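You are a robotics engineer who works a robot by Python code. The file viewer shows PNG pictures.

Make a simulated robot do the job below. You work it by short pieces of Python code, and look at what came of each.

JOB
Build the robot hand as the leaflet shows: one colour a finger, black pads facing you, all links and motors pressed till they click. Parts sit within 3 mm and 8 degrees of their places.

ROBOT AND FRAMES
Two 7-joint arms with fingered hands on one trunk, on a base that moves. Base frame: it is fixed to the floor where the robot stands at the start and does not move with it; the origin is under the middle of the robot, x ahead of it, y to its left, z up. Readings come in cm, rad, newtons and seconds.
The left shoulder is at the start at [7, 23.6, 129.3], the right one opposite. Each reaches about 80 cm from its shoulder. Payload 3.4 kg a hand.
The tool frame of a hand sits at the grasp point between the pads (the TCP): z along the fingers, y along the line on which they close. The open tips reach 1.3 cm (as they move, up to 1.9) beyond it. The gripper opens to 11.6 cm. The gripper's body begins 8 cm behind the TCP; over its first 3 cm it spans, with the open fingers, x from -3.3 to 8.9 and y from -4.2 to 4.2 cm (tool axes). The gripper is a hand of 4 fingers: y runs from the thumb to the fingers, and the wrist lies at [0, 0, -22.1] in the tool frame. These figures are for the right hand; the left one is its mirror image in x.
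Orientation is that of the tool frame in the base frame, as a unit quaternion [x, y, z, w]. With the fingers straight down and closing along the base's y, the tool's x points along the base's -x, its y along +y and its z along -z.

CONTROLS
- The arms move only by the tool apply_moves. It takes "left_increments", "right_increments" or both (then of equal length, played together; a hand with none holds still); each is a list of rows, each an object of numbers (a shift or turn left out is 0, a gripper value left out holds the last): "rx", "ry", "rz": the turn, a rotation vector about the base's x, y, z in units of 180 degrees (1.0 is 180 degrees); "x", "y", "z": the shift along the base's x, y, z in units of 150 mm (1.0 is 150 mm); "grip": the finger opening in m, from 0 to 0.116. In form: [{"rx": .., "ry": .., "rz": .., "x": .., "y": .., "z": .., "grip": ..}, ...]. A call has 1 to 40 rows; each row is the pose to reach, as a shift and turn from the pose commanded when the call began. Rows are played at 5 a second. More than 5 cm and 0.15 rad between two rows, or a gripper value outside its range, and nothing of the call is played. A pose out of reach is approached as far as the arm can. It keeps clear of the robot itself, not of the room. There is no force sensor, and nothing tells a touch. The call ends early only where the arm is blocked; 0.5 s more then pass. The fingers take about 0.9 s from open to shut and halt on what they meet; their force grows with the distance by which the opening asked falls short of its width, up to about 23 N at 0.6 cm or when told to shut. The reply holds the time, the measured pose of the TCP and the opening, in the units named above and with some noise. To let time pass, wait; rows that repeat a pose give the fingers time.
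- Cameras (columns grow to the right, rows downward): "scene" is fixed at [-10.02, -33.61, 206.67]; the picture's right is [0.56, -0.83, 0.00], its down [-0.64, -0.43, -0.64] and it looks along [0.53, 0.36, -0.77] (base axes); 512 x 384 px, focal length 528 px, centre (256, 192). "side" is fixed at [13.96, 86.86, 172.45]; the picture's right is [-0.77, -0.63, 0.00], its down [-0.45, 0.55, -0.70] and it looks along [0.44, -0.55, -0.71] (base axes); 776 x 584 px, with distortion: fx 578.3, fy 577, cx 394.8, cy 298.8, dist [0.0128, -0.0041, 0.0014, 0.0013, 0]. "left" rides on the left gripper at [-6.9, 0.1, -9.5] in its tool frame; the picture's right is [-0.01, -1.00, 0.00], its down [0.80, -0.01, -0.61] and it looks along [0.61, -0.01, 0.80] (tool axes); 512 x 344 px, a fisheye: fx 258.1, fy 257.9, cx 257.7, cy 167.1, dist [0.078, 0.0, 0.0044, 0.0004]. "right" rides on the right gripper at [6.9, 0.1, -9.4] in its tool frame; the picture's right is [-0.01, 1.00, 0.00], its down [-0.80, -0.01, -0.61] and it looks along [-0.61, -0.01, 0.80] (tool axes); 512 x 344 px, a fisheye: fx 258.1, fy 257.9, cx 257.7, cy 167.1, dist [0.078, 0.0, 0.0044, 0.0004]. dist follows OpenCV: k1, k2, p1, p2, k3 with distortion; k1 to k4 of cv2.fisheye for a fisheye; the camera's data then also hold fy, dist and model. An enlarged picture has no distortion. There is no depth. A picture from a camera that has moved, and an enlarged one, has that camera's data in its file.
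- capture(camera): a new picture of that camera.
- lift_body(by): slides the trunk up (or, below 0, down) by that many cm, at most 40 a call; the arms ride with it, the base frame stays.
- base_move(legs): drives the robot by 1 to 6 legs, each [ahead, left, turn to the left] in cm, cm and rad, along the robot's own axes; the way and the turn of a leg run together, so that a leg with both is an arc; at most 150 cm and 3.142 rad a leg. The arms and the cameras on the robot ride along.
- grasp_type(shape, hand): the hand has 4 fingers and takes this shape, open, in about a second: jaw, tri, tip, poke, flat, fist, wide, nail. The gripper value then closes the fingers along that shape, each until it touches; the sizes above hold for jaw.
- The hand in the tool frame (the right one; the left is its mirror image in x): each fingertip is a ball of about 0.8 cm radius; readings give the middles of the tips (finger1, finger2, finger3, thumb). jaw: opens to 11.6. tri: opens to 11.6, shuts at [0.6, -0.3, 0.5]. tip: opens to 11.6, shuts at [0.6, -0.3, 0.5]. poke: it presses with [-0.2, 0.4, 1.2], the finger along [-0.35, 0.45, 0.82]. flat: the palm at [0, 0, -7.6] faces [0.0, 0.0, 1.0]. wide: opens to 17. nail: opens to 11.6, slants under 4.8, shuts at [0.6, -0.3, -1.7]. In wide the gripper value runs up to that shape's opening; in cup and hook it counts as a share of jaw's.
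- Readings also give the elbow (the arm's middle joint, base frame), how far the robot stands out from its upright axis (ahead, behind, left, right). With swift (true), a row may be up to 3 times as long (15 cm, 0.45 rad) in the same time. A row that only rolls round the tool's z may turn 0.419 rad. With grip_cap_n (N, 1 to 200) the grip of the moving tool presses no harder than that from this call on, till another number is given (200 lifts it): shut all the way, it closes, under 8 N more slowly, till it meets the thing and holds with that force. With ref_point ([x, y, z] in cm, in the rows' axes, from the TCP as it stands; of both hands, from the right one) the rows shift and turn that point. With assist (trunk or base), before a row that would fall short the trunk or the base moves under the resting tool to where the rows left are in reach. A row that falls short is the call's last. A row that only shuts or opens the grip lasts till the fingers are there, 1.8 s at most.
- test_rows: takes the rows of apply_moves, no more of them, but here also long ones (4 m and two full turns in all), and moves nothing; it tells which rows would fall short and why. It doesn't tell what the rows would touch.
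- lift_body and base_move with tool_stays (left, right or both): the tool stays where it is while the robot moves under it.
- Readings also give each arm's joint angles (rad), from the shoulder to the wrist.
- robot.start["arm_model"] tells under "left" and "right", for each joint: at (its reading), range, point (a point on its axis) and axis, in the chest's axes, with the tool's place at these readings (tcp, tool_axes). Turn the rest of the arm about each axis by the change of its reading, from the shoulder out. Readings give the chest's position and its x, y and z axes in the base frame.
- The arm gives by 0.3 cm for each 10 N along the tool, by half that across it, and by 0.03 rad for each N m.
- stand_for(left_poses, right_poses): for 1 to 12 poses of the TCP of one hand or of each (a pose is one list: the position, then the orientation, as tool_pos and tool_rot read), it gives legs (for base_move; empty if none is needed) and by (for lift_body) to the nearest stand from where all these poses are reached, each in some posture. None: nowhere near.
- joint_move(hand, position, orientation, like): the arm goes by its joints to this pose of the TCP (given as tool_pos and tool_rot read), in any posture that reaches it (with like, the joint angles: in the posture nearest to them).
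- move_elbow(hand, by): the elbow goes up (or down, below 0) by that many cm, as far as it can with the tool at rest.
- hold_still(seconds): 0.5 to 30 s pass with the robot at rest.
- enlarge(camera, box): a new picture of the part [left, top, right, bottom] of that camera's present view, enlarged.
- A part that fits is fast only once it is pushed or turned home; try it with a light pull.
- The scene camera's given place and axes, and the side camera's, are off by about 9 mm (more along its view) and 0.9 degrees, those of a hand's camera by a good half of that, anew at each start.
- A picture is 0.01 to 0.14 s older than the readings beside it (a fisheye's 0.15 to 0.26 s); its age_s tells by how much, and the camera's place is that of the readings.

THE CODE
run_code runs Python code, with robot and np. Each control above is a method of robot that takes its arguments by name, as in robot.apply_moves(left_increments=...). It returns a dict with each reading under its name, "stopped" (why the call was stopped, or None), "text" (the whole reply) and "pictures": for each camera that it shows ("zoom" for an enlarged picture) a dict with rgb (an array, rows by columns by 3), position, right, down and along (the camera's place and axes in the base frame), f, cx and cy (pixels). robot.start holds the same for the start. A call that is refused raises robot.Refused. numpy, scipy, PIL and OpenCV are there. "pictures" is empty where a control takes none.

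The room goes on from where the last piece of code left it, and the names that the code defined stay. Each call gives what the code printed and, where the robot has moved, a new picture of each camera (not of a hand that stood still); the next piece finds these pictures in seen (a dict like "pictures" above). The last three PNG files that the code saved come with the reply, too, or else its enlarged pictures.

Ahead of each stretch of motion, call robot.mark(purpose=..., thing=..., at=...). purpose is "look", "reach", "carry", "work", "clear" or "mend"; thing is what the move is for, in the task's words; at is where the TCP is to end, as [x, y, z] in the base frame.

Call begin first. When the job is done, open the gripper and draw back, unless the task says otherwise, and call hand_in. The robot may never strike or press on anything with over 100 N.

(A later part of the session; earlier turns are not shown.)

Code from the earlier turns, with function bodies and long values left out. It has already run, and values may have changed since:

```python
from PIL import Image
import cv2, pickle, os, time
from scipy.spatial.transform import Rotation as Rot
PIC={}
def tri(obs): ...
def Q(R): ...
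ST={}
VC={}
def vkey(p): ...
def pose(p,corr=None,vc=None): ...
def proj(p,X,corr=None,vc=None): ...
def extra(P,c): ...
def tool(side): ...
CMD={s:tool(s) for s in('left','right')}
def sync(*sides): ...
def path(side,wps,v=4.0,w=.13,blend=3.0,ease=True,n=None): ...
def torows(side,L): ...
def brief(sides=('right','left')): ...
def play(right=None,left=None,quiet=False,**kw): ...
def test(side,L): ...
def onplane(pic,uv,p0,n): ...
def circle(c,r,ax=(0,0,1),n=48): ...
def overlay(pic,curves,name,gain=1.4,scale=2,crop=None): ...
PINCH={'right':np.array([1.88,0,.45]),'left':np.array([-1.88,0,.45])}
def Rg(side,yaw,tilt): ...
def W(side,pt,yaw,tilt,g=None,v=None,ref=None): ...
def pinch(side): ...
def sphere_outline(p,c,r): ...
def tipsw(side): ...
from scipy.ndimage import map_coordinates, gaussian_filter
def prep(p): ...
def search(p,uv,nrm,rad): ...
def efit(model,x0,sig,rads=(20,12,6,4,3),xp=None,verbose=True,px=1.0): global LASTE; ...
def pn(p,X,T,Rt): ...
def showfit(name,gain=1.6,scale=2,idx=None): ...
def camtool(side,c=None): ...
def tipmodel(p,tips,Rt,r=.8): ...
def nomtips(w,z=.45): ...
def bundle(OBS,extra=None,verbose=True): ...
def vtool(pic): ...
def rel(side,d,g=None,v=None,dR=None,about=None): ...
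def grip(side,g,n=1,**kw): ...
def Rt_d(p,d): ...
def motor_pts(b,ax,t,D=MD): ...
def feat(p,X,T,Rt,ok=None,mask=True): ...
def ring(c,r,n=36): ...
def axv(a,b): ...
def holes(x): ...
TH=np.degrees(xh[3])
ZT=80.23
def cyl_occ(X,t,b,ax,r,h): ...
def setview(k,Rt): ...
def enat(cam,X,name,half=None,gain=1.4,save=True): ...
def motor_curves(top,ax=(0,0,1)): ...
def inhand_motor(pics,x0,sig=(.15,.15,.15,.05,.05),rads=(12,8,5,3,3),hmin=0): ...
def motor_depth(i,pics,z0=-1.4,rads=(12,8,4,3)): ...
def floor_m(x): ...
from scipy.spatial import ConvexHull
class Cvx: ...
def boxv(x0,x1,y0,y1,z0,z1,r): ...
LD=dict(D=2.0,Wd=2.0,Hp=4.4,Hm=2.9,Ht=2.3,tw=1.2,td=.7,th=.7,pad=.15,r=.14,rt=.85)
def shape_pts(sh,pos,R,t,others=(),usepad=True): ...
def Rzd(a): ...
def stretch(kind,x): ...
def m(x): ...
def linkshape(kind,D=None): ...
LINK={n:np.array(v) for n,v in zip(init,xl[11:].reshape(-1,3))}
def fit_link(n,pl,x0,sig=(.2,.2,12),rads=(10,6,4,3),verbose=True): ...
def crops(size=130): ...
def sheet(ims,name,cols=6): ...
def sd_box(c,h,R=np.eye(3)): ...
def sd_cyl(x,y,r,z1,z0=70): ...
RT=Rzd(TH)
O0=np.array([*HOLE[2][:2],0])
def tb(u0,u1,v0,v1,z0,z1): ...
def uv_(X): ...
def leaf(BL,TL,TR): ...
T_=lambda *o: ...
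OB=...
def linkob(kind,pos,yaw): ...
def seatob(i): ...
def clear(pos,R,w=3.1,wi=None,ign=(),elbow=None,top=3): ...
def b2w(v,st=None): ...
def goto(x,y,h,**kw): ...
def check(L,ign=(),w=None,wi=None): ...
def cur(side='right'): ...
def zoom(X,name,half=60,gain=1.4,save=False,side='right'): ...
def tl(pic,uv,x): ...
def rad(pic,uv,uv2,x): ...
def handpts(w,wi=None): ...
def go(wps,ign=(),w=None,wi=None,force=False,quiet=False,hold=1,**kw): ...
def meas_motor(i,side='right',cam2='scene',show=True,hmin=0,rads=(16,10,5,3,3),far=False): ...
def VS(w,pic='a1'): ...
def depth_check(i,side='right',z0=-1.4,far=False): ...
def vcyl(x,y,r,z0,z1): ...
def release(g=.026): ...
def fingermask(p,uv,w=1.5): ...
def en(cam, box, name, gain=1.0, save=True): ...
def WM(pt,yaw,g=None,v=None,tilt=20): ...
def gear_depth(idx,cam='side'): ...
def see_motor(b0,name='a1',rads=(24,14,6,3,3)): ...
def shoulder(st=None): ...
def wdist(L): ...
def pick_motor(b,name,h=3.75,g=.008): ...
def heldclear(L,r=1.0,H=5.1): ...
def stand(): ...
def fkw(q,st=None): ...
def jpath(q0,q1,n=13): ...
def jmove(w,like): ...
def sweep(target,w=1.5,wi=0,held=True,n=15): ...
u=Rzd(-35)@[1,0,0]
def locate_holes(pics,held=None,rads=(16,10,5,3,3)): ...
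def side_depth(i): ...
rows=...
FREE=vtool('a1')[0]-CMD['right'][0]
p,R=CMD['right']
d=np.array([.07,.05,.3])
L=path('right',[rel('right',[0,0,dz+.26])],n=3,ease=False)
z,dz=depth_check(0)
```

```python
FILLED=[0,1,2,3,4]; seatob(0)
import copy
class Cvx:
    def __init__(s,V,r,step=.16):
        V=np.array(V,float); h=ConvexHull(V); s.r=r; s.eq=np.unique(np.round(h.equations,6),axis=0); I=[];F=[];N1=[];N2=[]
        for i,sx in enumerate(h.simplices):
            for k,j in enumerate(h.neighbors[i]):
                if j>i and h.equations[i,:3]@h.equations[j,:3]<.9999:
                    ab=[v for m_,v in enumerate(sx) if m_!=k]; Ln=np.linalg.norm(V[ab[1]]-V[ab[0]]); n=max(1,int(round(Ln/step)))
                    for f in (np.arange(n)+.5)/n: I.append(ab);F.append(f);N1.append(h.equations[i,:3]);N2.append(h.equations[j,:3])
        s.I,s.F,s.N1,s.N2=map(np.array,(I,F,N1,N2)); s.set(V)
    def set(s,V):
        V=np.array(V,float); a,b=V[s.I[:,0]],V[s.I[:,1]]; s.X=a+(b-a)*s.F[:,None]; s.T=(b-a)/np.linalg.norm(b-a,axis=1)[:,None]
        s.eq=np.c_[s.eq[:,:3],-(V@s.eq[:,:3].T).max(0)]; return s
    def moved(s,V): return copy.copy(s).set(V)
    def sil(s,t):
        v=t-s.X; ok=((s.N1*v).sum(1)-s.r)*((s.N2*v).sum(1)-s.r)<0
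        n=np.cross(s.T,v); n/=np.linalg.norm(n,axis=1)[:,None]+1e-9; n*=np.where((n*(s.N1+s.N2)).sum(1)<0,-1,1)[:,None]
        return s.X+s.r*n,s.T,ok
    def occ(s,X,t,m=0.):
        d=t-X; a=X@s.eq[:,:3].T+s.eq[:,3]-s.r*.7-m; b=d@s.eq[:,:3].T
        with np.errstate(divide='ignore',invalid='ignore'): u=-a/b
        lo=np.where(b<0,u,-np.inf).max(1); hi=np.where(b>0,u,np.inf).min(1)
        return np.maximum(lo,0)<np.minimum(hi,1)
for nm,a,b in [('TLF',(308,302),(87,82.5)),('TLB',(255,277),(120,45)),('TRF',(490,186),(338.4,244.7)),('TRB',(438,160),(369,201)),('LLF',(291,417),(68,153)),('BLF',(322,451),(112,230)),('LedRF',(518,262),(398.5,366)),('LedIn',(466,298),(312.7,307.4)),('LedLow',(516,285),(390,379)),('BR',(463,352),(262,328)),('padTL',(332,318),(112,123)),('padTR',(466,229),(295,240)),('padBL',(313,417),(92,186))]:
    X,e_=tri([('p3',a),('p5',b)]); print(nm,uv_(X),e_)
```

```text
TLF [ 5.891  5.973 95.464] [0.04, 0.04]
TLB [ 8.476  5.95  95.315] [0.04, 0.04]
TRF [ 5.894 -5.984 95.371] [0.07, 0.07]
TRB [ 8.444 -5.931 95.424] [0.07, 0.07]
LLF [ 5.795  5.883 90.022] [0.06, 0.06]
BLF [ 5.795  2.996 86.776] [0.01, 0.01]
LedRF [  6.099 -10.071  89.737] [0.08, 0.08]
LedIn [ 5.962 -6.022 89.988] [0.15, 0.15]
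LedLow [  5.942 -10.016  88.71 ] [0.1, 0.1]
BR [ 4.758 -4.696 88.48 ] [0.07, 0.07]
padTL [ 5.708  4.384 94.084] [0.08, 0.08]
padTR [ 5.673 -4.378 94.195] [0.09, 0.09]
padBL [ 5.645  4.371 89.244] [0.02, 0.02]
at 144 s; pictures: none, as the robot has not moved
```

```python
PN=dict(u=7.17,hd=1.32,v0=0,hw=6.0,zt=95.42,zs=90.0,vb=3.0,zb=86.8,zl=89.95,ve=-10.08,ze=88.7,pitch=3.07,t5=-8.73,td=.7,tw=1.12,th=.82,pw=4.42,pz0=89.2,pz1=94.2,pd=.2)
def palmV(d):
    r=.15; u0,u1=-d['hd']+r,d['hd']-r; hw=d['hw']-r
    pr=[(hw,d['zt']-r),(-hw,d['zt']-r),(hw,d['zs']),(-hw,d['zs']),(d['vb'],d['zb']+r),(-d['vb'],d['zb']+r)]
    V=[[[u,v,z] for u in(u0,u1) for v,z in pr]]
    pr=[(-5.5,d['zl']-r),(d['ve']+r,d['zl']-r),(d['ve']+r,d['ze']),(-3,d['zb']+r)]
    V.append([[u,v,z] for u in(u0,u1) for v,z in pr])
    V.append(boxv(-d['hd']-d['pd'],-d['hd']+.15,-d['pw'],d['pw'],d['pz0'],d['pz1'],.08))
    for v,z in [((1.5-i)*d['pitch'],d['zt']) for i in range(4)]+[(d['t5'],d['zl'])]:
        V.append(boxv(-d['td']/2,d['td']/2,v-d['tw']/2,v+d['tw']/2,z-.12,z+d['th'],.1))
    return [np.array(v) for v in V]
PSH=[Cvx(v,r_,st) for v,r_,st in zip(palmV(PN),[.15,.15,.08]+[.1]*5,[.3,.3,.3]+[.12]*5)]
pk=['u','hd','v0','hw','zt','zs','zl','ve','ze','pitch','t5','td','tw','th','pw','pz0','pz1','pd']
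pl=['p3','p5','p1','r4','r3','s6']; PIC['p1']['w']=3.04
def palm_ok(X):
    Y=(X-O0)@RT; return Y[:,2]>88.6
def m(x):
    d=dict(PN,**dict(zip(pk,x))); sh=[c.moved(v) for c,v in zip(PSH,palmV(d))]; out=[]
    pos=O0+RT@[d['u'],d['v0'],0]; R=RT@Rzd(x[-4])
    for k in pl:
        Rt=Rt_d(PIC[k],np.r_[0,0,0,x[-3:]] if k=='p1' else np.zeros(6)); X,T,ok=shape_pts(sh,pos,R,Rt[1]); out.append(feat(PIC[k],X,T,Rt,ok&palm_ok(X)))
    return out
xp_=efit(m,[PN[k] for k in pk]+[0,0,0,0],[.08]*len(pk)+[.5,.12,.12,.12],rads=(10,6,4,3,3),px=1.2)
print({k:round(float(v),3) for k,v in zip(pk,xp_)}); showfit('o1',scale=1,idx=[0,1,2]); showfit('o2',scale=2,idx=[2])
```

```text
fit n 1190 inl 1151 rms 0.83 x [  7.166   1.364   0.031   5.991  95.467  90.07   89.975 -10.03   88.719   3.067  -8.792   0.688   1.083   0.884   4.379  89.216  94.199   0.289
   0.021   0.016   0.013  -0.19 ] sd [0.008 0.012 0.007 0.011 0.018 0.036 0.026 0.023 0.077 0.007 0.016 0.021 0.013 0.02  0.021 0.029 0.057 0.024 0.081 0.032 0.011 0.032]
{'u': 7.166, 'hd': 1.364, 'v0': 0.031, 'hw': 5.991, 'zt': 95.467, 'zs': 90.07, 'zl': 89.975, 've': -10.03, 'ze': 88.719, 'pitch': 3.067, 't5': -8.792, 'td': 0.688, 'tw': 1.083, 'th': 0.884, 'pw': 4.379, 'pz0': 89.216, 'pz1': 94.199, 'pd': 0.289}
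at 144 s; pictures: o1.png, o2.png
```

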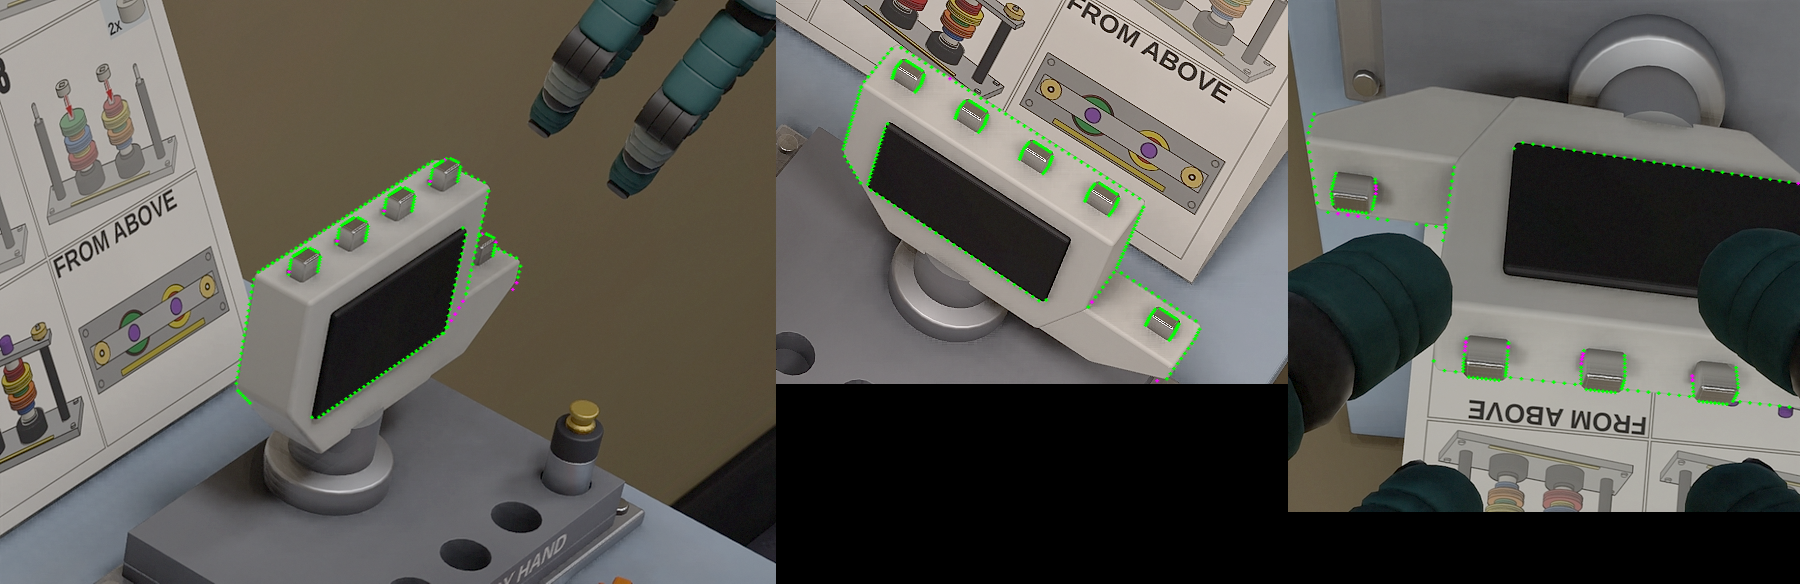

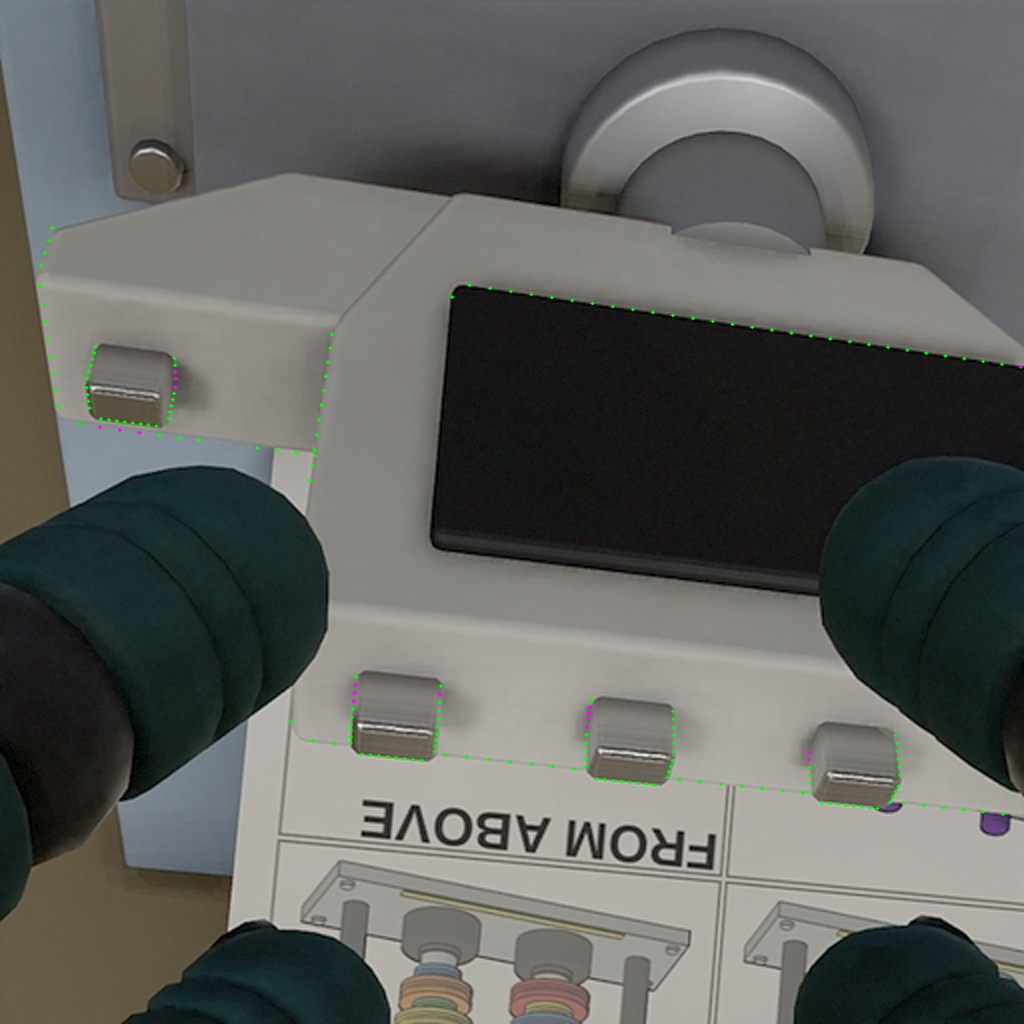

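```python
PN.update({k:float(v) for k,v in zip(pk,xp_)}); PSH=[Cvx(v,r_,st) for v,r_,st in zip(palmV(PN),[.15,.15,.08]+[.1]*5,[.25,.25,.25]+[.1]*5)]
PPOS=O0+RT@[PN['u'],PN['v0'],0]
COL='RBGYO'
SEAT={c:PPOS+RT@[0,v,z] for c,(v,z) in zip(COL,[((1.5-i)*PN['pitch'],PN['zt']) for i in range(4)]+[(PN['t5'],PN['zl'])])}
OB['palm']=tb(5.5,8.55,-6,6.05,86.8,95.47); OB['ledge']=tb(5.8,8.55,-10.05,-5,87,89.98)
for i,c in enumerate(COL): OB['t%d'%(i+1)]=sd_box(SEAT[c]+[0,0,.44],[.35,.56,.44],RT)
LD.update(th=.86,tw=1.1); SH={k:linkshape(k) for k in('prox','mid','tip')}
GH={'prox':3.25,'mid':1.75,'tip':1.45}
def see_link(n,name='a1',rads=(20,12,6,3,3),half=62):
    kind=n[1:]; v=LINK[n]; zoom(np.array([v[0],v[1],ZT+LD['H'+kind[0]]*.6]),name,half); VC.pop(vkey(PIC[name]),None)
    oth=[(SH[k[1:]],np.array([*LINK[k][:2],ZT]),Rzd(LINK[k][2])) for k in LINK if k!=n and k in OB and k not in PLACED and np.linalg.norm(LINK[k][:2]-v[:2])<12]
    def m(x):
        Rt=pose(PIC[name]); X,T,ok=shape_pts(SH[kind],x[:3],Rzd(x[3]),Rt[1],oth); return [feat(PIC[name],X,T,Rt,ok)]
    x=efit(m,[v[0],v[1],ZT,v[2]],[.3,.3,.1,4],rads=rads,px=1.2); showfit('o1',scale=1); return x
PLACED={}
CMD['right']=(CMD['right'][0]+FREE,CMD['right'][1]); FREE=np.zeros(3)
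robot.mark(purpose='clear',thing='motor 5',at=[60,-14.6,89.5])
release(.025)
robot.mark(purpose='reach',thing='orange base link',at=[51.9,-22.2,84.5])
v=LINK['Oprox']; print(clear(*W('right',[v[0],v[1],ZT+3.25],v[2]-90,20)[:2],w=3.3,ign=['Oprox']))
wps=[rel('right',[0,0.1,4],g=.025,v=1.8),W('right',[53,-18.5,90],v[2]-90,20,.033,v=3),W('right',[v[0],v[1],87.2],v[2]-90,20,.033,v=2)]
print(wdist(path('right',wps)))
go(wps,ign=['seat0','seat1'],hold=2)
xO=see_link('Oprox'); PIC['O1']=PIC['a1']
```

```text
>> ["right joints allow a turn about the tool's z of: [2.967, -3.142]"]
[(0.97, 'seat2', 'idle'), (1.06, 'seat1', 'near'), (1.44, 'block', 'idle')]
[31.2, 30.5, 29.9, 29.3, 28.7, 28.2, 27.9, 27.6, 27.5, 27.6, 27.7]
rows 13 clearance ((1.04, 'palm', 'idle'), 0) | every row is in reach
>> ["right joints allow a turn about the tool's z of: [2.269, -3.665]"]
right pos [ 51.59 -22.03  88.52] err [-0.23  0.04  0.25] roterr deg [ 0.11 -0.1   0.09] w 3.16 
   tips [[1.92, 2.35, 0.48], [-1.93, 2.46, 0.49], [-1.93, -2.35, 0.59], [1.91, -2.44, 0.49]] 
   q [1.201, 1.499, -1.614, 2.361, 0.962, -1.504, 0.641] elbow [27.97, -33.64, 118.16]
t 148.2 base [21.99, 18.05, -0.105] chest [21.83, 17.91, 120.05] stopped None
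fit n 138 inl 137 rms 0.53 x [ 51.417 -20.35   80.291  11.352] sd [0.005 0.022 0.029 0.398]
at 148 s; pictures: scene, right, side, o1.png
```

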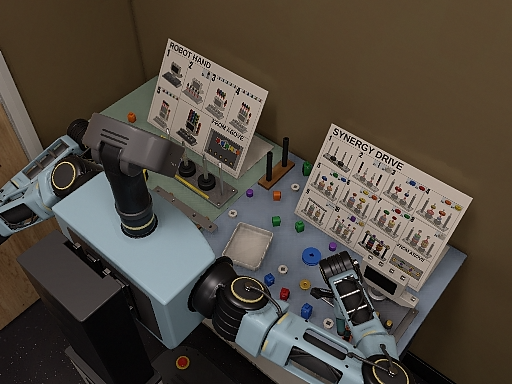

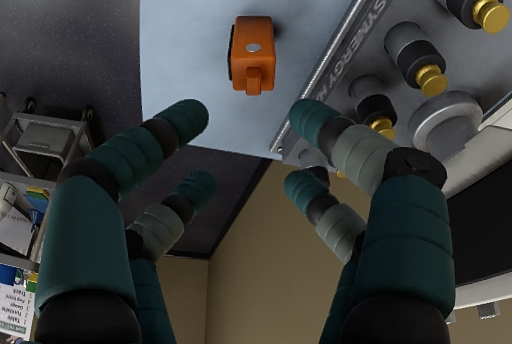

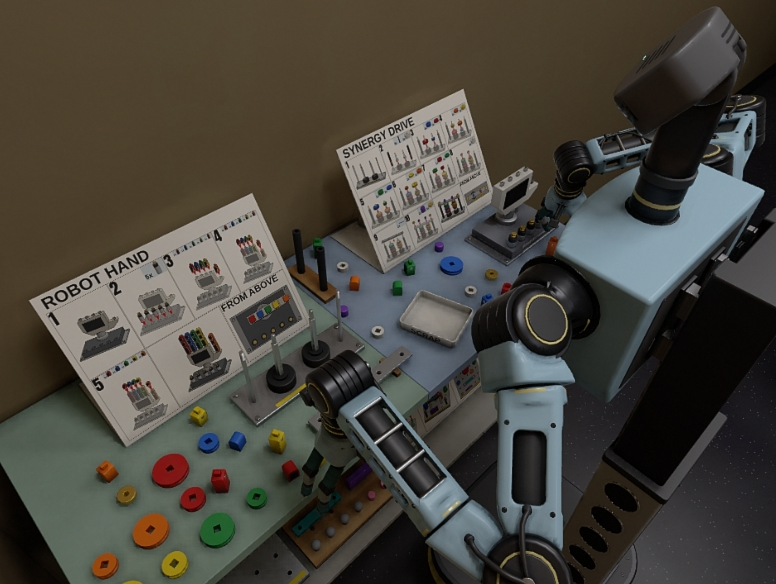

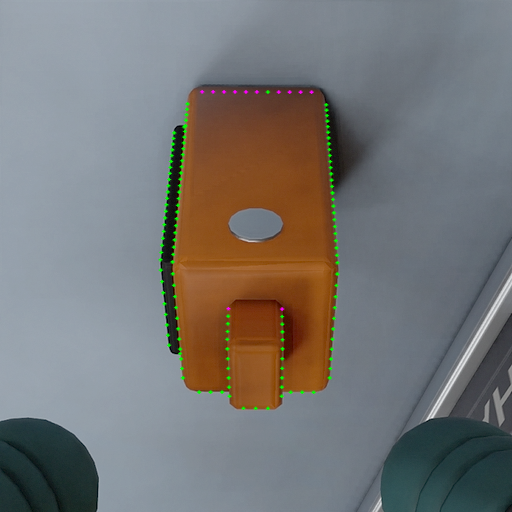

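```python
LD.update(zb=0.0,pw=.72,pz0=.45,pz1=.5,vr=.38,vz=.9,tt=0.0,r=.14)
def linkV(kind,D):
    a=D['D']/2; b=D['Wd']/2; H=D['H'+kind[0]]; r=LD['r']
    if kind=='tip':
        rt=D['rt']; a=D.get('Dt',D['D'])/2; b=D.get('Wt',D['Wd'])/2
        pr=[(s*(b-.04),.04) for s in(1,-1)]+[(s*(b-rt+(rt-.04)*np.cos(t)),H-rt+(rt-.04)*np.sin(t)) for s in(1,-1) for t in np.linspace(0,np.pi/2,6)]
        return [np.array([[x,y,z] for x in(-a+.04,a-.04) for y,z in pr]),np.array(boxv(-a-D['pad'],-a+.1,-D['pw'],D['pw'],D.get('tz0',.35),H-D.get('tz1',.75),.05))]
    return [np.array(boxv(-a,a,-b,b,D['zb'],H,r)),np.array(boxv(-D['td']/2,D['td']/2,-D['tw']/2,D['tw']/2,H-.1,H+D['th'],.1)),np.array(boxv(-a-D['pad'],-a+.1,-D['pw'],D['pw'],D['pz0'],H-D['pz1'],.05))]
class Disc:
    def __init__(s,D,kind):
        th=np.linspace(0,2*np.pi,20,endpoint=False); H=D['H'+kind[0]]
        s.X=np.vstack([np.c_[D['vr']*np.cos(th),np.full(20,sg*(D['Wd']/2+.02)),H-D['vz']+D['vr']*np.sin(th)] for sg in(1,-1)]); s.T=np.tile(np.c_[-np.sin(th),0*th,np.cos(th)],(2,1))
    def sil(s,t):
        v=t-s.X; return s.X+np.sign(s.X[:,1:2])*np.array([0,1e-3,0]),s.T,v[:,1]*np.sign(s.X[:,1])>.2*np.linalg.norm(v,axis=1)
    def occ(s,X,t,m=0): return np.zeros(len(X),bool)
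def mkshape(kind,D=None):
    D=D or LD; V=linkV(kind,D)
    return [Cvx(v,r_,.12) for v,r_ in zip(V,[.04,.05] if kind=='tip' else [LD['r'],.1,.05])]+([] if kind=='tip' else [Disc(D,kind)])
def reshape(kind,D): return [c.moved(v) for c,v in zip(SH[kind],linkV(kind,D))]+([] if kind=='tip' else [Disc(D,kind)])
SH={k:mkshape(k) for k in('prox','mid','tip')}
pics={'Bprox':['r5','r8','r12','r19'],'Rmid':['r6','r10','r18'],'Bmid':['r6','r10','r18'],'Oprox':['r9','r0','O1']}
lk=['D','Wd','Hp','Hm','zb','th','td','tw','pad','pw','pz0','pz1','vr','vz']; nl=len(lk)
def m(x):
    D=dict(LD,**dict(zip(lk,x))); out=[]; shs={k:reshape(k,D) for k in('prox','mid')}
    for i,(n,pl) in enumerate(pics.items()):
        y=x[nl+3*i:nl+3+3*i]
        for k in pl:
            Rt=Rt_d(PIC[k],np.r_[0,0,0,x[-3:]] if k=='O1' else (np.r_[0,0,0,x[-6:-3]] if k=='r19' else np.zeros(6)))
            X,T,ok=shape_pts(shs[n[1:]],np.array([y[0],y[1],ZT]),Rzd(y[2]),Rt[1]); out.append(feat(PIC[k],X,T,Rt,ok))
    return out
xl=efit(m,np.r_[[LD[k] for k in lk],np.concatenate([LINK[n] for n in pics]),.04,0,.07,.07,-.14,-.06],[.08]*nl+[.1,.1,3]*4+[.1]*6,rads=(10,8,5,3,3),px=1.2)
print({k:round(float(v),3) for k,v in zip(lk,xl)}); showfit('o1',scale=1,idx=[2,3,6,9]); 
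```

```text
fit n 2238 inl 2206 rms 0.63 x [  2.076   2.057   4.383   2.748  -0.214   0.894   0.692   1.071   0.201   0.725   0.422   0.484   0.349   0.822  50.81   -8.781 -92.89   52.202
  -1.119 105.968  53.553   4.565 158.728  51.509 -20.519  11.218  -0.005  -0.012   0.087   0.095  -0.182  -0.07 ] sd [0.004 0.007 0.019 0.013 0.017 0.014 0.006 0.01  0.004 0.007 0.025 0.026 0.006 0.016 0.004 0.003 0.252 0.004 0.005 0.394 0.005 0.008 0.3   0.007
 0.012 0.266 0.018 0.01  0.031 0.008 0.02  0.031]
{'D': 2.076, 'Wd': 2.057, 'Hp': 4.383, 'Hm': 2.748, 'zb': -0.214, 'th': 0.894, 'td': 0.692, 'tw': 1.071, 'pad': 0.201, 'pw': 0.725, 'pz0': 0.422, 'pz1': 0.484, 'vr': 0.349, 'vz': 0.822}
at 148 s; pictures: none, as the robot has not moved
```

View /workdir/runs/start0/o1.png

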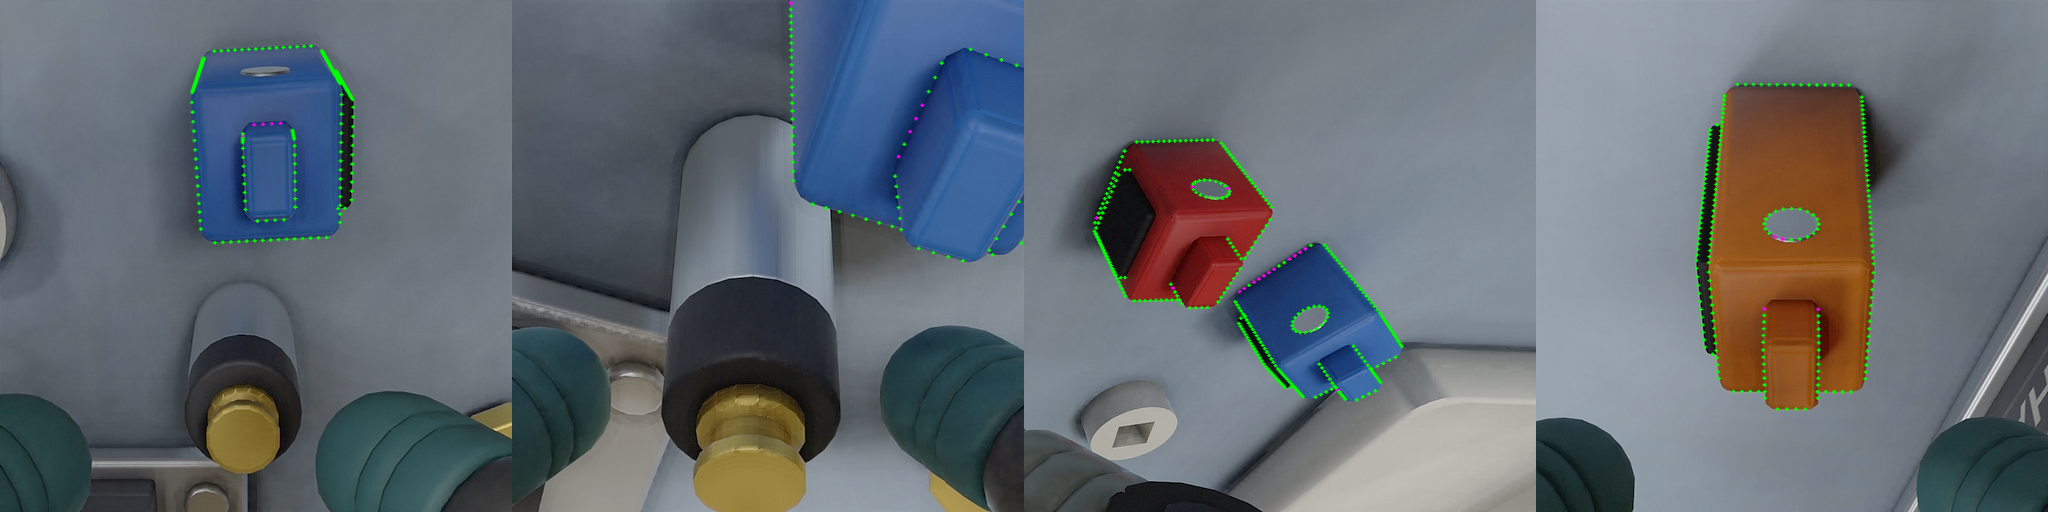

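```python
LD.update({k:float(v) for k,v in zip(lk,xl)}); dz_=.11; ZL=ZT-dz_
for k in('Hp','Hm','zb','pz0'): LD[k]+=dz_
LD['Ht']=2.8
SH={k:mkshape(k) for k in('prox','mid','tip')}
for i,n in enumerate(pics): LINK[n]=xl[nl+3*i:nl+3+3*i].copy()
GH={'prox':3.35,'mid':1.85,'tip':1.5}
def see_link(n,name='a1',rads=(20,12,6,3,3),half=62,new=True):
    kind=n[1:]; v=LINK[n]
    if new: zoom(np.array([v[0],v[1],ZL+LD['H'+kind[0]]*.6]),name,half)
    VC.pop(vkey(PIC[name]),None)
    oth=[(SH[k[1:]],np.array([*LINK[k][:2],ZL]),Rzd(LINK[k][2])) for k in LINK if k!=n and k in OB and k not in PLACED and np.linalg.norm(LINK[k][:2]-v[:2])<12]
    def m(x):
        Rt=pose(PIC[name]); X,T,ok=shape_pts(SH[kind],x[:3],Rzd(x[3]),Rt[1],oth); return [feat(PIC[name],X,T,Rt,ok)]
    x=efit(m,[v[0],v[1],ZL,v[2]],[.3,.3,.1,4],rads=rads,px=1.2); showfit('o1',scale=1); return x
HELD={}
def inhand_link(pics,sig=(.15,.15,.15,.04,.06,.04),rads=(16,10,5,3,3),hide=(),verbose=True):
    """pose of the held link in the tool frame"""
    kind=HELD['n'][1:]; Rt=camtool('right'); b0,R0_=HELD['b'],HELD['R']; h=np.array([0,0,GH[kind]])
    def dec(x):
        R=Rot.from_rotvec(x[3:]).as_matrix()@R0_; return b0+R0_@h+x[:3]-R@h,R
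    def m(x):
        X,T,ok=shape_pts(SH[kind],*dec(x),Rt[1],hide); return [feat(PIC[k],X,T,Rt,ok) for k in pics]
    x=efit(m,np.zeros(6),sig,rads=rads,px=1.2,verbose=verbose); HELD['b'],HELD['R']=dec(x)
    print('   in hand: grip pt',HELD['b']+HELD['R']@h,'turn vs nominal (deg, tool axes)',np.degrees(Rot.from_matrix(HELD['R']@HELD['R0'].T).as_rotvec()).round(1))
    return x
def grab(n,x,dyaw,tilt=20,pin=None,g=.008,clr=None):
    kind=n[1:]; pin=PINCH['right'] if pin is None else pin; Rl=Rzd(x[3]); c=x[:3]+Rl@[-.07,0,GH[kind]]
    w=VS(W('right',c,x[3]+dyaw,tilt,ref=pin)); p0=CMD['right'][0]; d=w[0]-p0; print('move',d)
    go([(p0+[d[0],d[1],d[2]*.3],w[1],None),w],ign=[n],v=1.4,hold=0,quiet=True)
    grip('right',g,1,quiet=True); print('width',ST['right_width'],ST['right_fingertips'])
    OB.pop(n,None); Rh=Rg('right',x[3]+dyaw,tilt); R_=Rh.T@Rl
    HELD.update(n=n,R=R_,R0=R_.copy(),b=pin-R_@[-.07,0,GH[kind]],dyaw=dyaw,tilt=tilt,pin=pin)
    return 1.1<ST['right_width']<2.2
xO=see_link('Oprox',new=False)
assert grab('Oprox',xO,-90)
en('right',[185,25,325,175],'a1',save=False); inhand_link(['a1']); showfit('o1',scale=1)
```

```text
fit n 219 inl 218 rms 0.46 x [ 51.415 -20.338  80.188  11.329] sd [0.004 0.014 0.022 0.312]
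move [ 0.121 -0.047 -3.954]
rows 4 clearance ((0.73, 'seat2', 'idle'), 3) | every row is in reach
>> ["right joints allow a turn about the tool's z of: [2.269, -3.665]"]
>> ["right joints allow a turn about the tool's z of: [2.269, -3.665]"]
width 1.75 [[1.91, 1.72, 0.4], [-1.93, 0.6, 0.14], [-1.91, -0.62, 0.17], [1.81, -1.6, 0.36]]
fit n 173 inl 173 rms 0.4 x [-0.068  0.116 -0.038  0.017  0.01   0.004] sd [0.012 0.004 0.024 0.004 0.004 0.006]
   in hand: grip pt [1.812 0.186 0.412] turn vs nominal (deg, tool axes) [1.  0.6 0.3]
at 150 s; pictures: scene, right, side, o1.png
```

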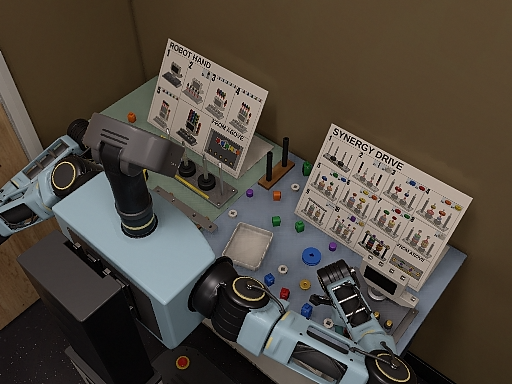

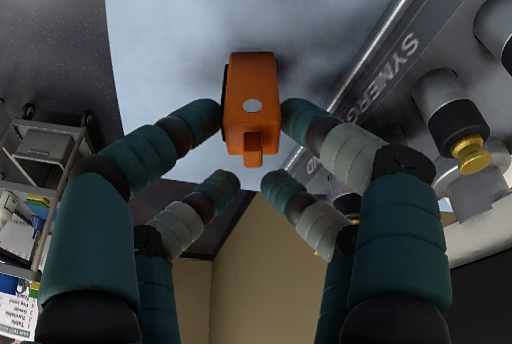

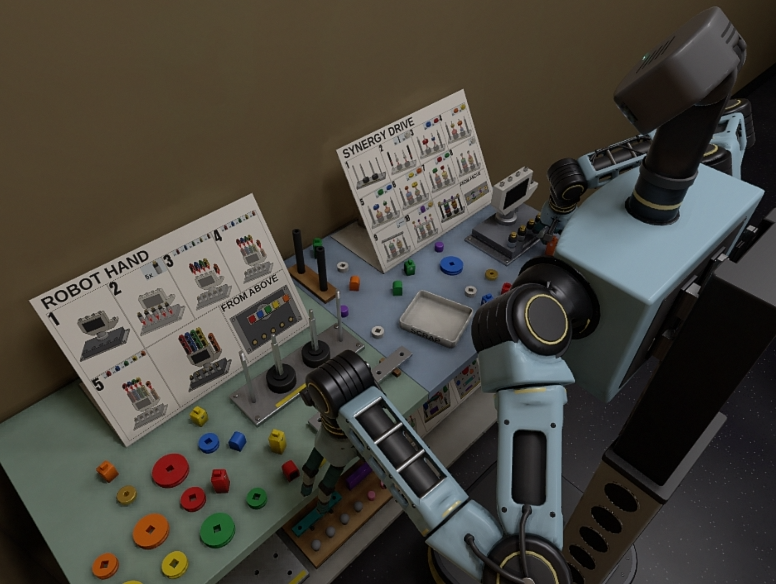

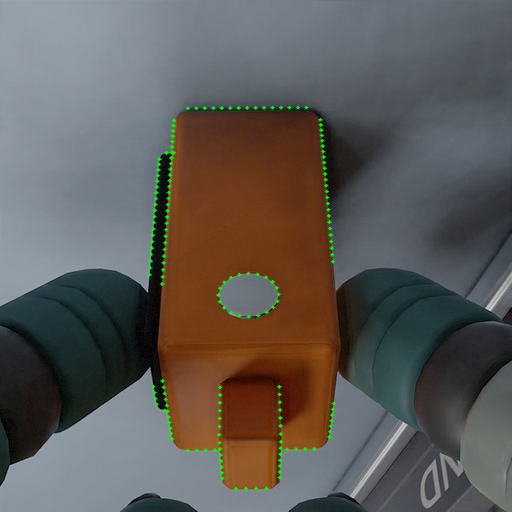

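```python
def WL(pt,yaw=None,g=None,v=None,nominal=False):
    """hand pose that holds the link upright, heading yaw, bottom at pt"""
    R=Rzd(TH if yaw is None else yaw)@(HELD['R0'] if nominal else HELD['R']).T
    b=HELD['b']
    if nominal: h=np.array([0,0,GH[HELD['n'][1:]]]); b=b+HELD['R']@h-HELD['R0']@h
    return (np.array(pt,float)-R@b,R,g,v)
def heldclear(L,ign=()):
    H=LD['H'+HELD['n'][1]]; out=[]
    Pn=np.array([[x,y,z] for x in(-.7,.6) for y in(-.6,.6) for z in np.linspace(.45,H-.4,4)])@HELD['R'].T+HELD['b']
    for a,R,g in L:
        X=a+Pn@R.T; out.append(min((round(float((f(X)-.45).min()),2),k) for k,f in OB.items() if k!='table' and k not in ign))
    return min(out)
def seatpos(n):
    c,kind=n[0],n[1:]; return SEAT[c]+[0,0,{'prox':0,'mid':LD['Hp'],'tip':LD['Hp']+LD['Hm']}[kind]]
def world_shapes(): return [(PSH,PPOS,RT)]+[(SH[k[1:]],v,RT) for k,v in PLACED.items()]
def scene_pts(t,held=None,near=None):
    WS=world_shapes(); XX=[];TT=[];OK=[]
    for i,(sh,pos,R) in enumerate(WS):
        oth=[w for j,w in enumerate(WS) if j!=i]
        X,T,ok=shape_pts(sh,pos,R,t,[held] if held else [])
        for osh,op,oR in oth:
            for o in osh: 
                idx=np.where(ok)[0]
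                if len(idx): ok[idx]&=~o.occ((X[idx]-op)@oR,oR.T@(t-op),-.02)
        if i==0: ok&=palm_ok(X)
        XX.append(X[ok]);TT.append(T[ok])
    return np.vstack(XX),np.vstack(TT)
def locate(pics,held=True,rads=(16,10,5,3,3),verbose=True):
    VC.pop(vkey(PIC[pics[0]]),None); x=np.zeros(6)
    for rr in (rads[:2],rads[2:]):
        setview(pics[0],Rt_d(PIC[pics[0]],x)); p,R=vtool(pics[0]); t=pose(PIC[pics[0]])[1]; VC.pop(vkey(PIC[pics[0]]),None)
        hs=(SH[HELD['n'][1:]],p+R@HELD['b'],R@HELD['R']) if held else None
        X,T=scene_pts(t,hs)
        def m(x): return [feat(PIC[k],X,T,Rt_d(PIC[k],x)) for k in pics]
        x=efit(m,x,[.0015]*3+[.15]*3,xp=np.zeros(6),rads=rr,px=1.2,verbose=verbose and rr[-1]==rads[-1])
    setview(pics[0],Rt_d(PIC[pics[0]],x)); return x
def curves_of(sh,pos,R,t):
    X,T,ok=shape_pts(sh,pos,R,t); return [np.array([x-.05*tt,x+.05*tt]) for x,tt in zip(X[ok],T[ok])]
def fixed_view(cam,pos,R,tgt,name='a3'):
    q=enat(cam,tgt+[0,0,1.5],name,save=False); H_,W_=q['rgb'].shape[:2]; t=pose(q)[1]
    cv=curves_of(SH[HELD['n'][1:]],pos,R,t); X,T=scene_pts(t,(SH[HELD['n'][1:]],pos,R)); cv+=[(np.array([x-.03*tt,x+.03*tt]),(255,255,0)) for x,tt in zip(X,T)]
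    return cv2.resize(overlay(name,cv,None,crop=(W_//2-100,H_//2-100,W_//2+100,H_//2+100),scale=3,gain=1.6),(512,512),interpolation=cv2.INTER_AREA)
def meas_link(fit_hand=True,cams=('side','scene'),sig=(.15,.15,.15,.04,.06,.04),rads=(16,10,5,3,3)):
    far=HELD['pin'][0]<0
    en('right',[190,100,320,230] if far else [185,25,325,175],'a1',save=False); en('right',[150,0,360,150],'a2',save=False)
    ims=[]
    if fit_hand:
        VC.pop(vkey(PIC['a1']),None); p,R=vtool('a1')
        hide=[(sh,R.T@(pos-p),R.T@Rw) for sh,pos,Rw in world_shapes()]
        inhand_link(['a1'],hide=hide,sig=sig,rads=rads); showfit('t',scale=1); ims.append(np.array(Image.open('t.png')))
    locate(['a2','a1']); showfit('t',scale=1,idx=[0]); ims.append(np.array(Image.open('t.png'))); os.remove('t.png')
    p,R=vtool('a1'); pos=p+R@HELD['b']; Rl=R@HELD['R']; tgt=seatpos(HELD['n'])
    e=RT.T@(pos-tgt); a=np.degrees(Rot.from_matrix(RT.T@Rl).as_rotvec())
    print('link-seat (u,v,z)',e,'turn deg',a.round(1),'vis-cmd',p-CMD['right'][0])
    ims+=[fixed_view(c,pos,Rl,tgt,'a3' if c=='side' else 'a4') for c in cams]
    sheet(ims,'o1',cols=2 if len(ims)==4 else len(ims)); return e,a
robot.mark(purpose='carry',thing='orange base link',at=[64.4,-32,94.4])
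tgt=seatpos('Oprox')+[0,0,1.4]
wps=[rel('right',[0,0,5],v=2.5),WL([57,-28,90.5],nominal=True),WL(tgt+[-1.5,-.2,1.3],nominal=True),WL(tgt+[0,0,.7],nominal=True,v=2),WL(tgt,nominal=True,v=1)]
L=path('right',wps); print(wdist(L),heldclear(L))
go(wps,w=1.8,wi=0,hold=2)
e,a=meas_link()
```

```text
[29.0, 27.9, 28.6, 31.4, 34.6, 38.0, 41.3, 42.8, 42.9] (0.53, 't5')
rows 11 clearance ((1.05, 'palm', 'near'), 5) | every row is in reach
>> ["right joints allow a turn about the tool's z of: [2.618, -3.491]"]
right pos [ 64.34 -31.85  95.73] err [ 0.04  0.02 -0.  ] roterr deg [ 0.12 -0.   -0.04] w 1.72 
   tips [[1.91, 1.72, 0.4], [-1.86, 0.5, 0.05], [-1.86, -0.49, 0.03], [1.97, -1.61, 0.35]] 
   q [1.395, 1.223, -1.471, 1.681, 1.19, -1.662, 0.443] elbow [35.42, -32.08, 118.92]
t 153.1 base [21.99, 18.05, -0.105] chest [21.95, 17.93, 120.47] stopped None
fit n 120 inl 120 rms 0.41 x [-0.004  0.005 -0.119  0.017  0.002  0.008] sd [0.017 0.005 0.026 0.005 0.01  0.006]
   in hand: grip pt [1.808 0.191 0.294] turn vs nominal (deg, tool axes) [2.  0.7 0.7]
fit n 114 inl 111 rms 0.92 x [-0.     0.     0.    -0.154 -0.021 -0.031] sd [0.001 0.001 0.001 0.01  0.018 0.02 ]
link-seat (u,v,z) [-0.236  0.106  1.491] turn deg [ 0.7  1.6 -1.3] vis-cmd [-0.147  0.042 -0.024]
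at 153 s; pictures: scene, right, side, o1.png
```

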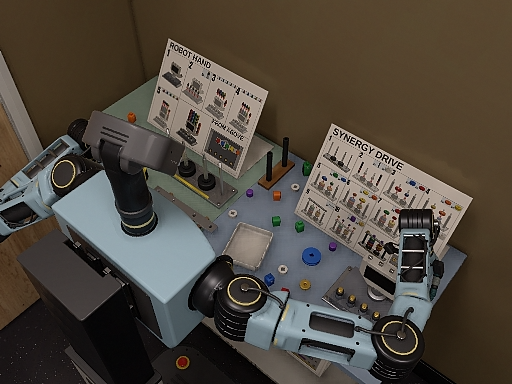

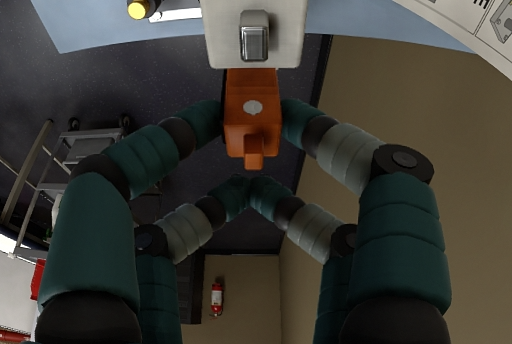

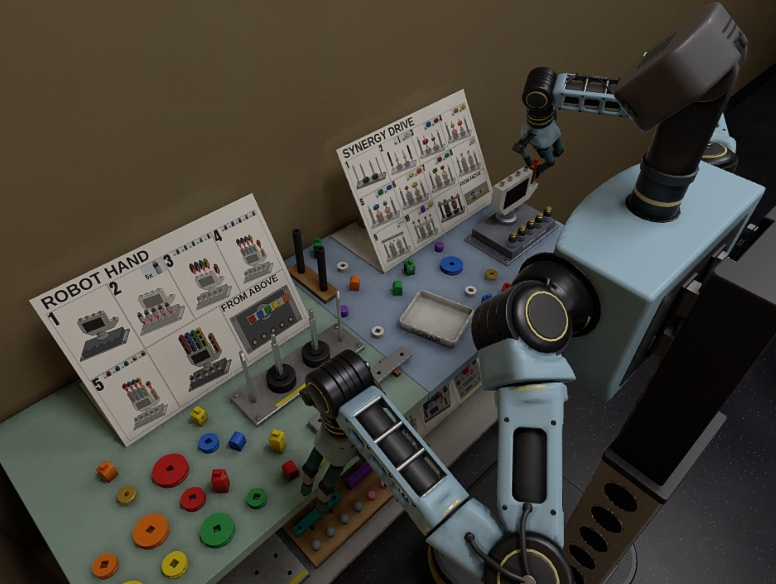

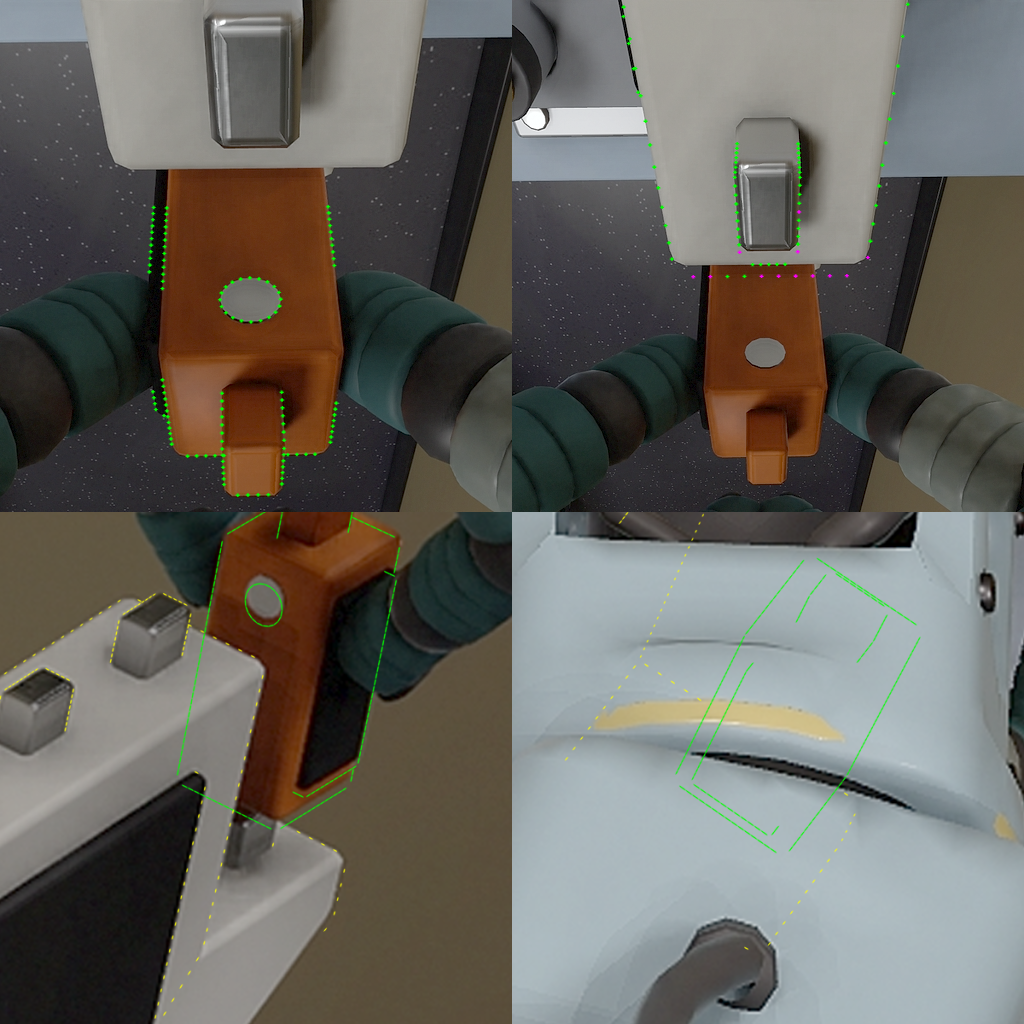

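```python
def gradimg(p,s=2.5):
    key='gr%g'%s
    if key not in p:
        g=prep(p); gy=gaussian_filter(g,(s,s,0),order=(1,0,0)); gx=gaussian_filter(g,(s,s,0),order=(0,1,0))
        p[key]=((gx*gx).sum(-1),(gx*gy).sum(-1),(gy*gy).sum(-1))
    return p[key]
def coarse(items,span=.35,step=.05,sig=.25):
    """items: (pic,X,T,ok,(R,t)); returns the shift of the points that fits best"""
    a=np.arange(-span,span+1e-6,step); D=np.stack(np.meshgrid(a,a,a,indexing='ij'),-1).reshape(-1,3); sc=np.zeros(len(D)); N=0
    for p,X,T,ok,Rt in items:
        _,uv,n,ok=feat(p,X,T,Rt,ok); H_,W_=p['rgb'].shape[:2]; ok=ok&(uv[:,0]>8)&(uv[:,0]<W_-8)&(uv[:,1]>8)&(uv[:,1]<H_-8)
        if not ok.any(): continue
        X,n=X[ok],n[ok]; C=(X[None]+D[:,None]-Rt[1])@Rt[0].T; u_=np.clip(np.round(C[...,0]/C[...,2]*p['f']+p['cx']),0,W_-1).astype(int); v_=np.clip(np.round(C[...,1]/C[...,2]*p['f']+p['cy']),0,H_-1).astype(int)
        xx,xy,yy=gradimg(p); g=np.sqrt(np.maximum(xx[v_,u_]*n[:,0]**2+2*xy[v_,u_]*n[:,0]*n[:,1]+yy[v_,u_]*n[:,1]**2,0))
        sc+=np.sqrt(np.minimum(g,.06)).sum(1); N+=len(X)
    sc=sc/max(N,1)*(1-.03*((D/sig)**2).sum(1)); return D[sc.argmax()]
def locate(pics,held=True,rads=(8,5,3,3),verbose=True):
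    VC.pop(vkey(PIC[pics[0]]),None); x=np.zeros(6)
    def pts(x):
        setview(pics[0],Rt_d(PIC[pics[0]],x)); p,R=vtool(pics[0]); t=pose(PIC[pics[0]])[1]; VC.pop(vkey(PIC[pics[0]]),None)
        return scene_pts(t,(SH[HELD['n'][1:]],p+R@HELD['b'],R@HELD['R']) if held else None)
    X,T=pts(x); x[3:]=-coarse([(PIC[k],X,T,None,pose(PIC[k])) for k in pics])
    X,T=pts(x)
    def m(x): return [feat(PIC[k],X,T,Rt_d(PIC[k],x)) for k in pics]
    x=efit(m,x,[.0015]*3+[.15]*3,xp=np.zeros(6),rads=rads,px=1.2,verbose=verbose)
    setview(pics[0],Rt_d(PIC[pics[0]],x)); return x
locate(['a2','a1']); showfit('o1',scale=1)
p,R=vtool('a1'); pos=p+R@HELD['b']; Rl=R@HELD['R']; print(RT.T@(pos-seatpos('Oprox')))
Image.fromarray(fixed_view('side',pos,Rl,seatpos('Oprox')+[0,0,1.5])).resize((900,900),Image.BICUBIC).save('o2.png')
```

```text
fit n 119 inl 117 rms 0.45 x [-0.    -0.    -0.    -0.171 -0.2   -0.029] sd [0.001 0.001 0.001 0.01  0.018 0.02 ]
[-0.234 -0.078  1.496]
at 153 s; pictures: o1.png, o2.png
```

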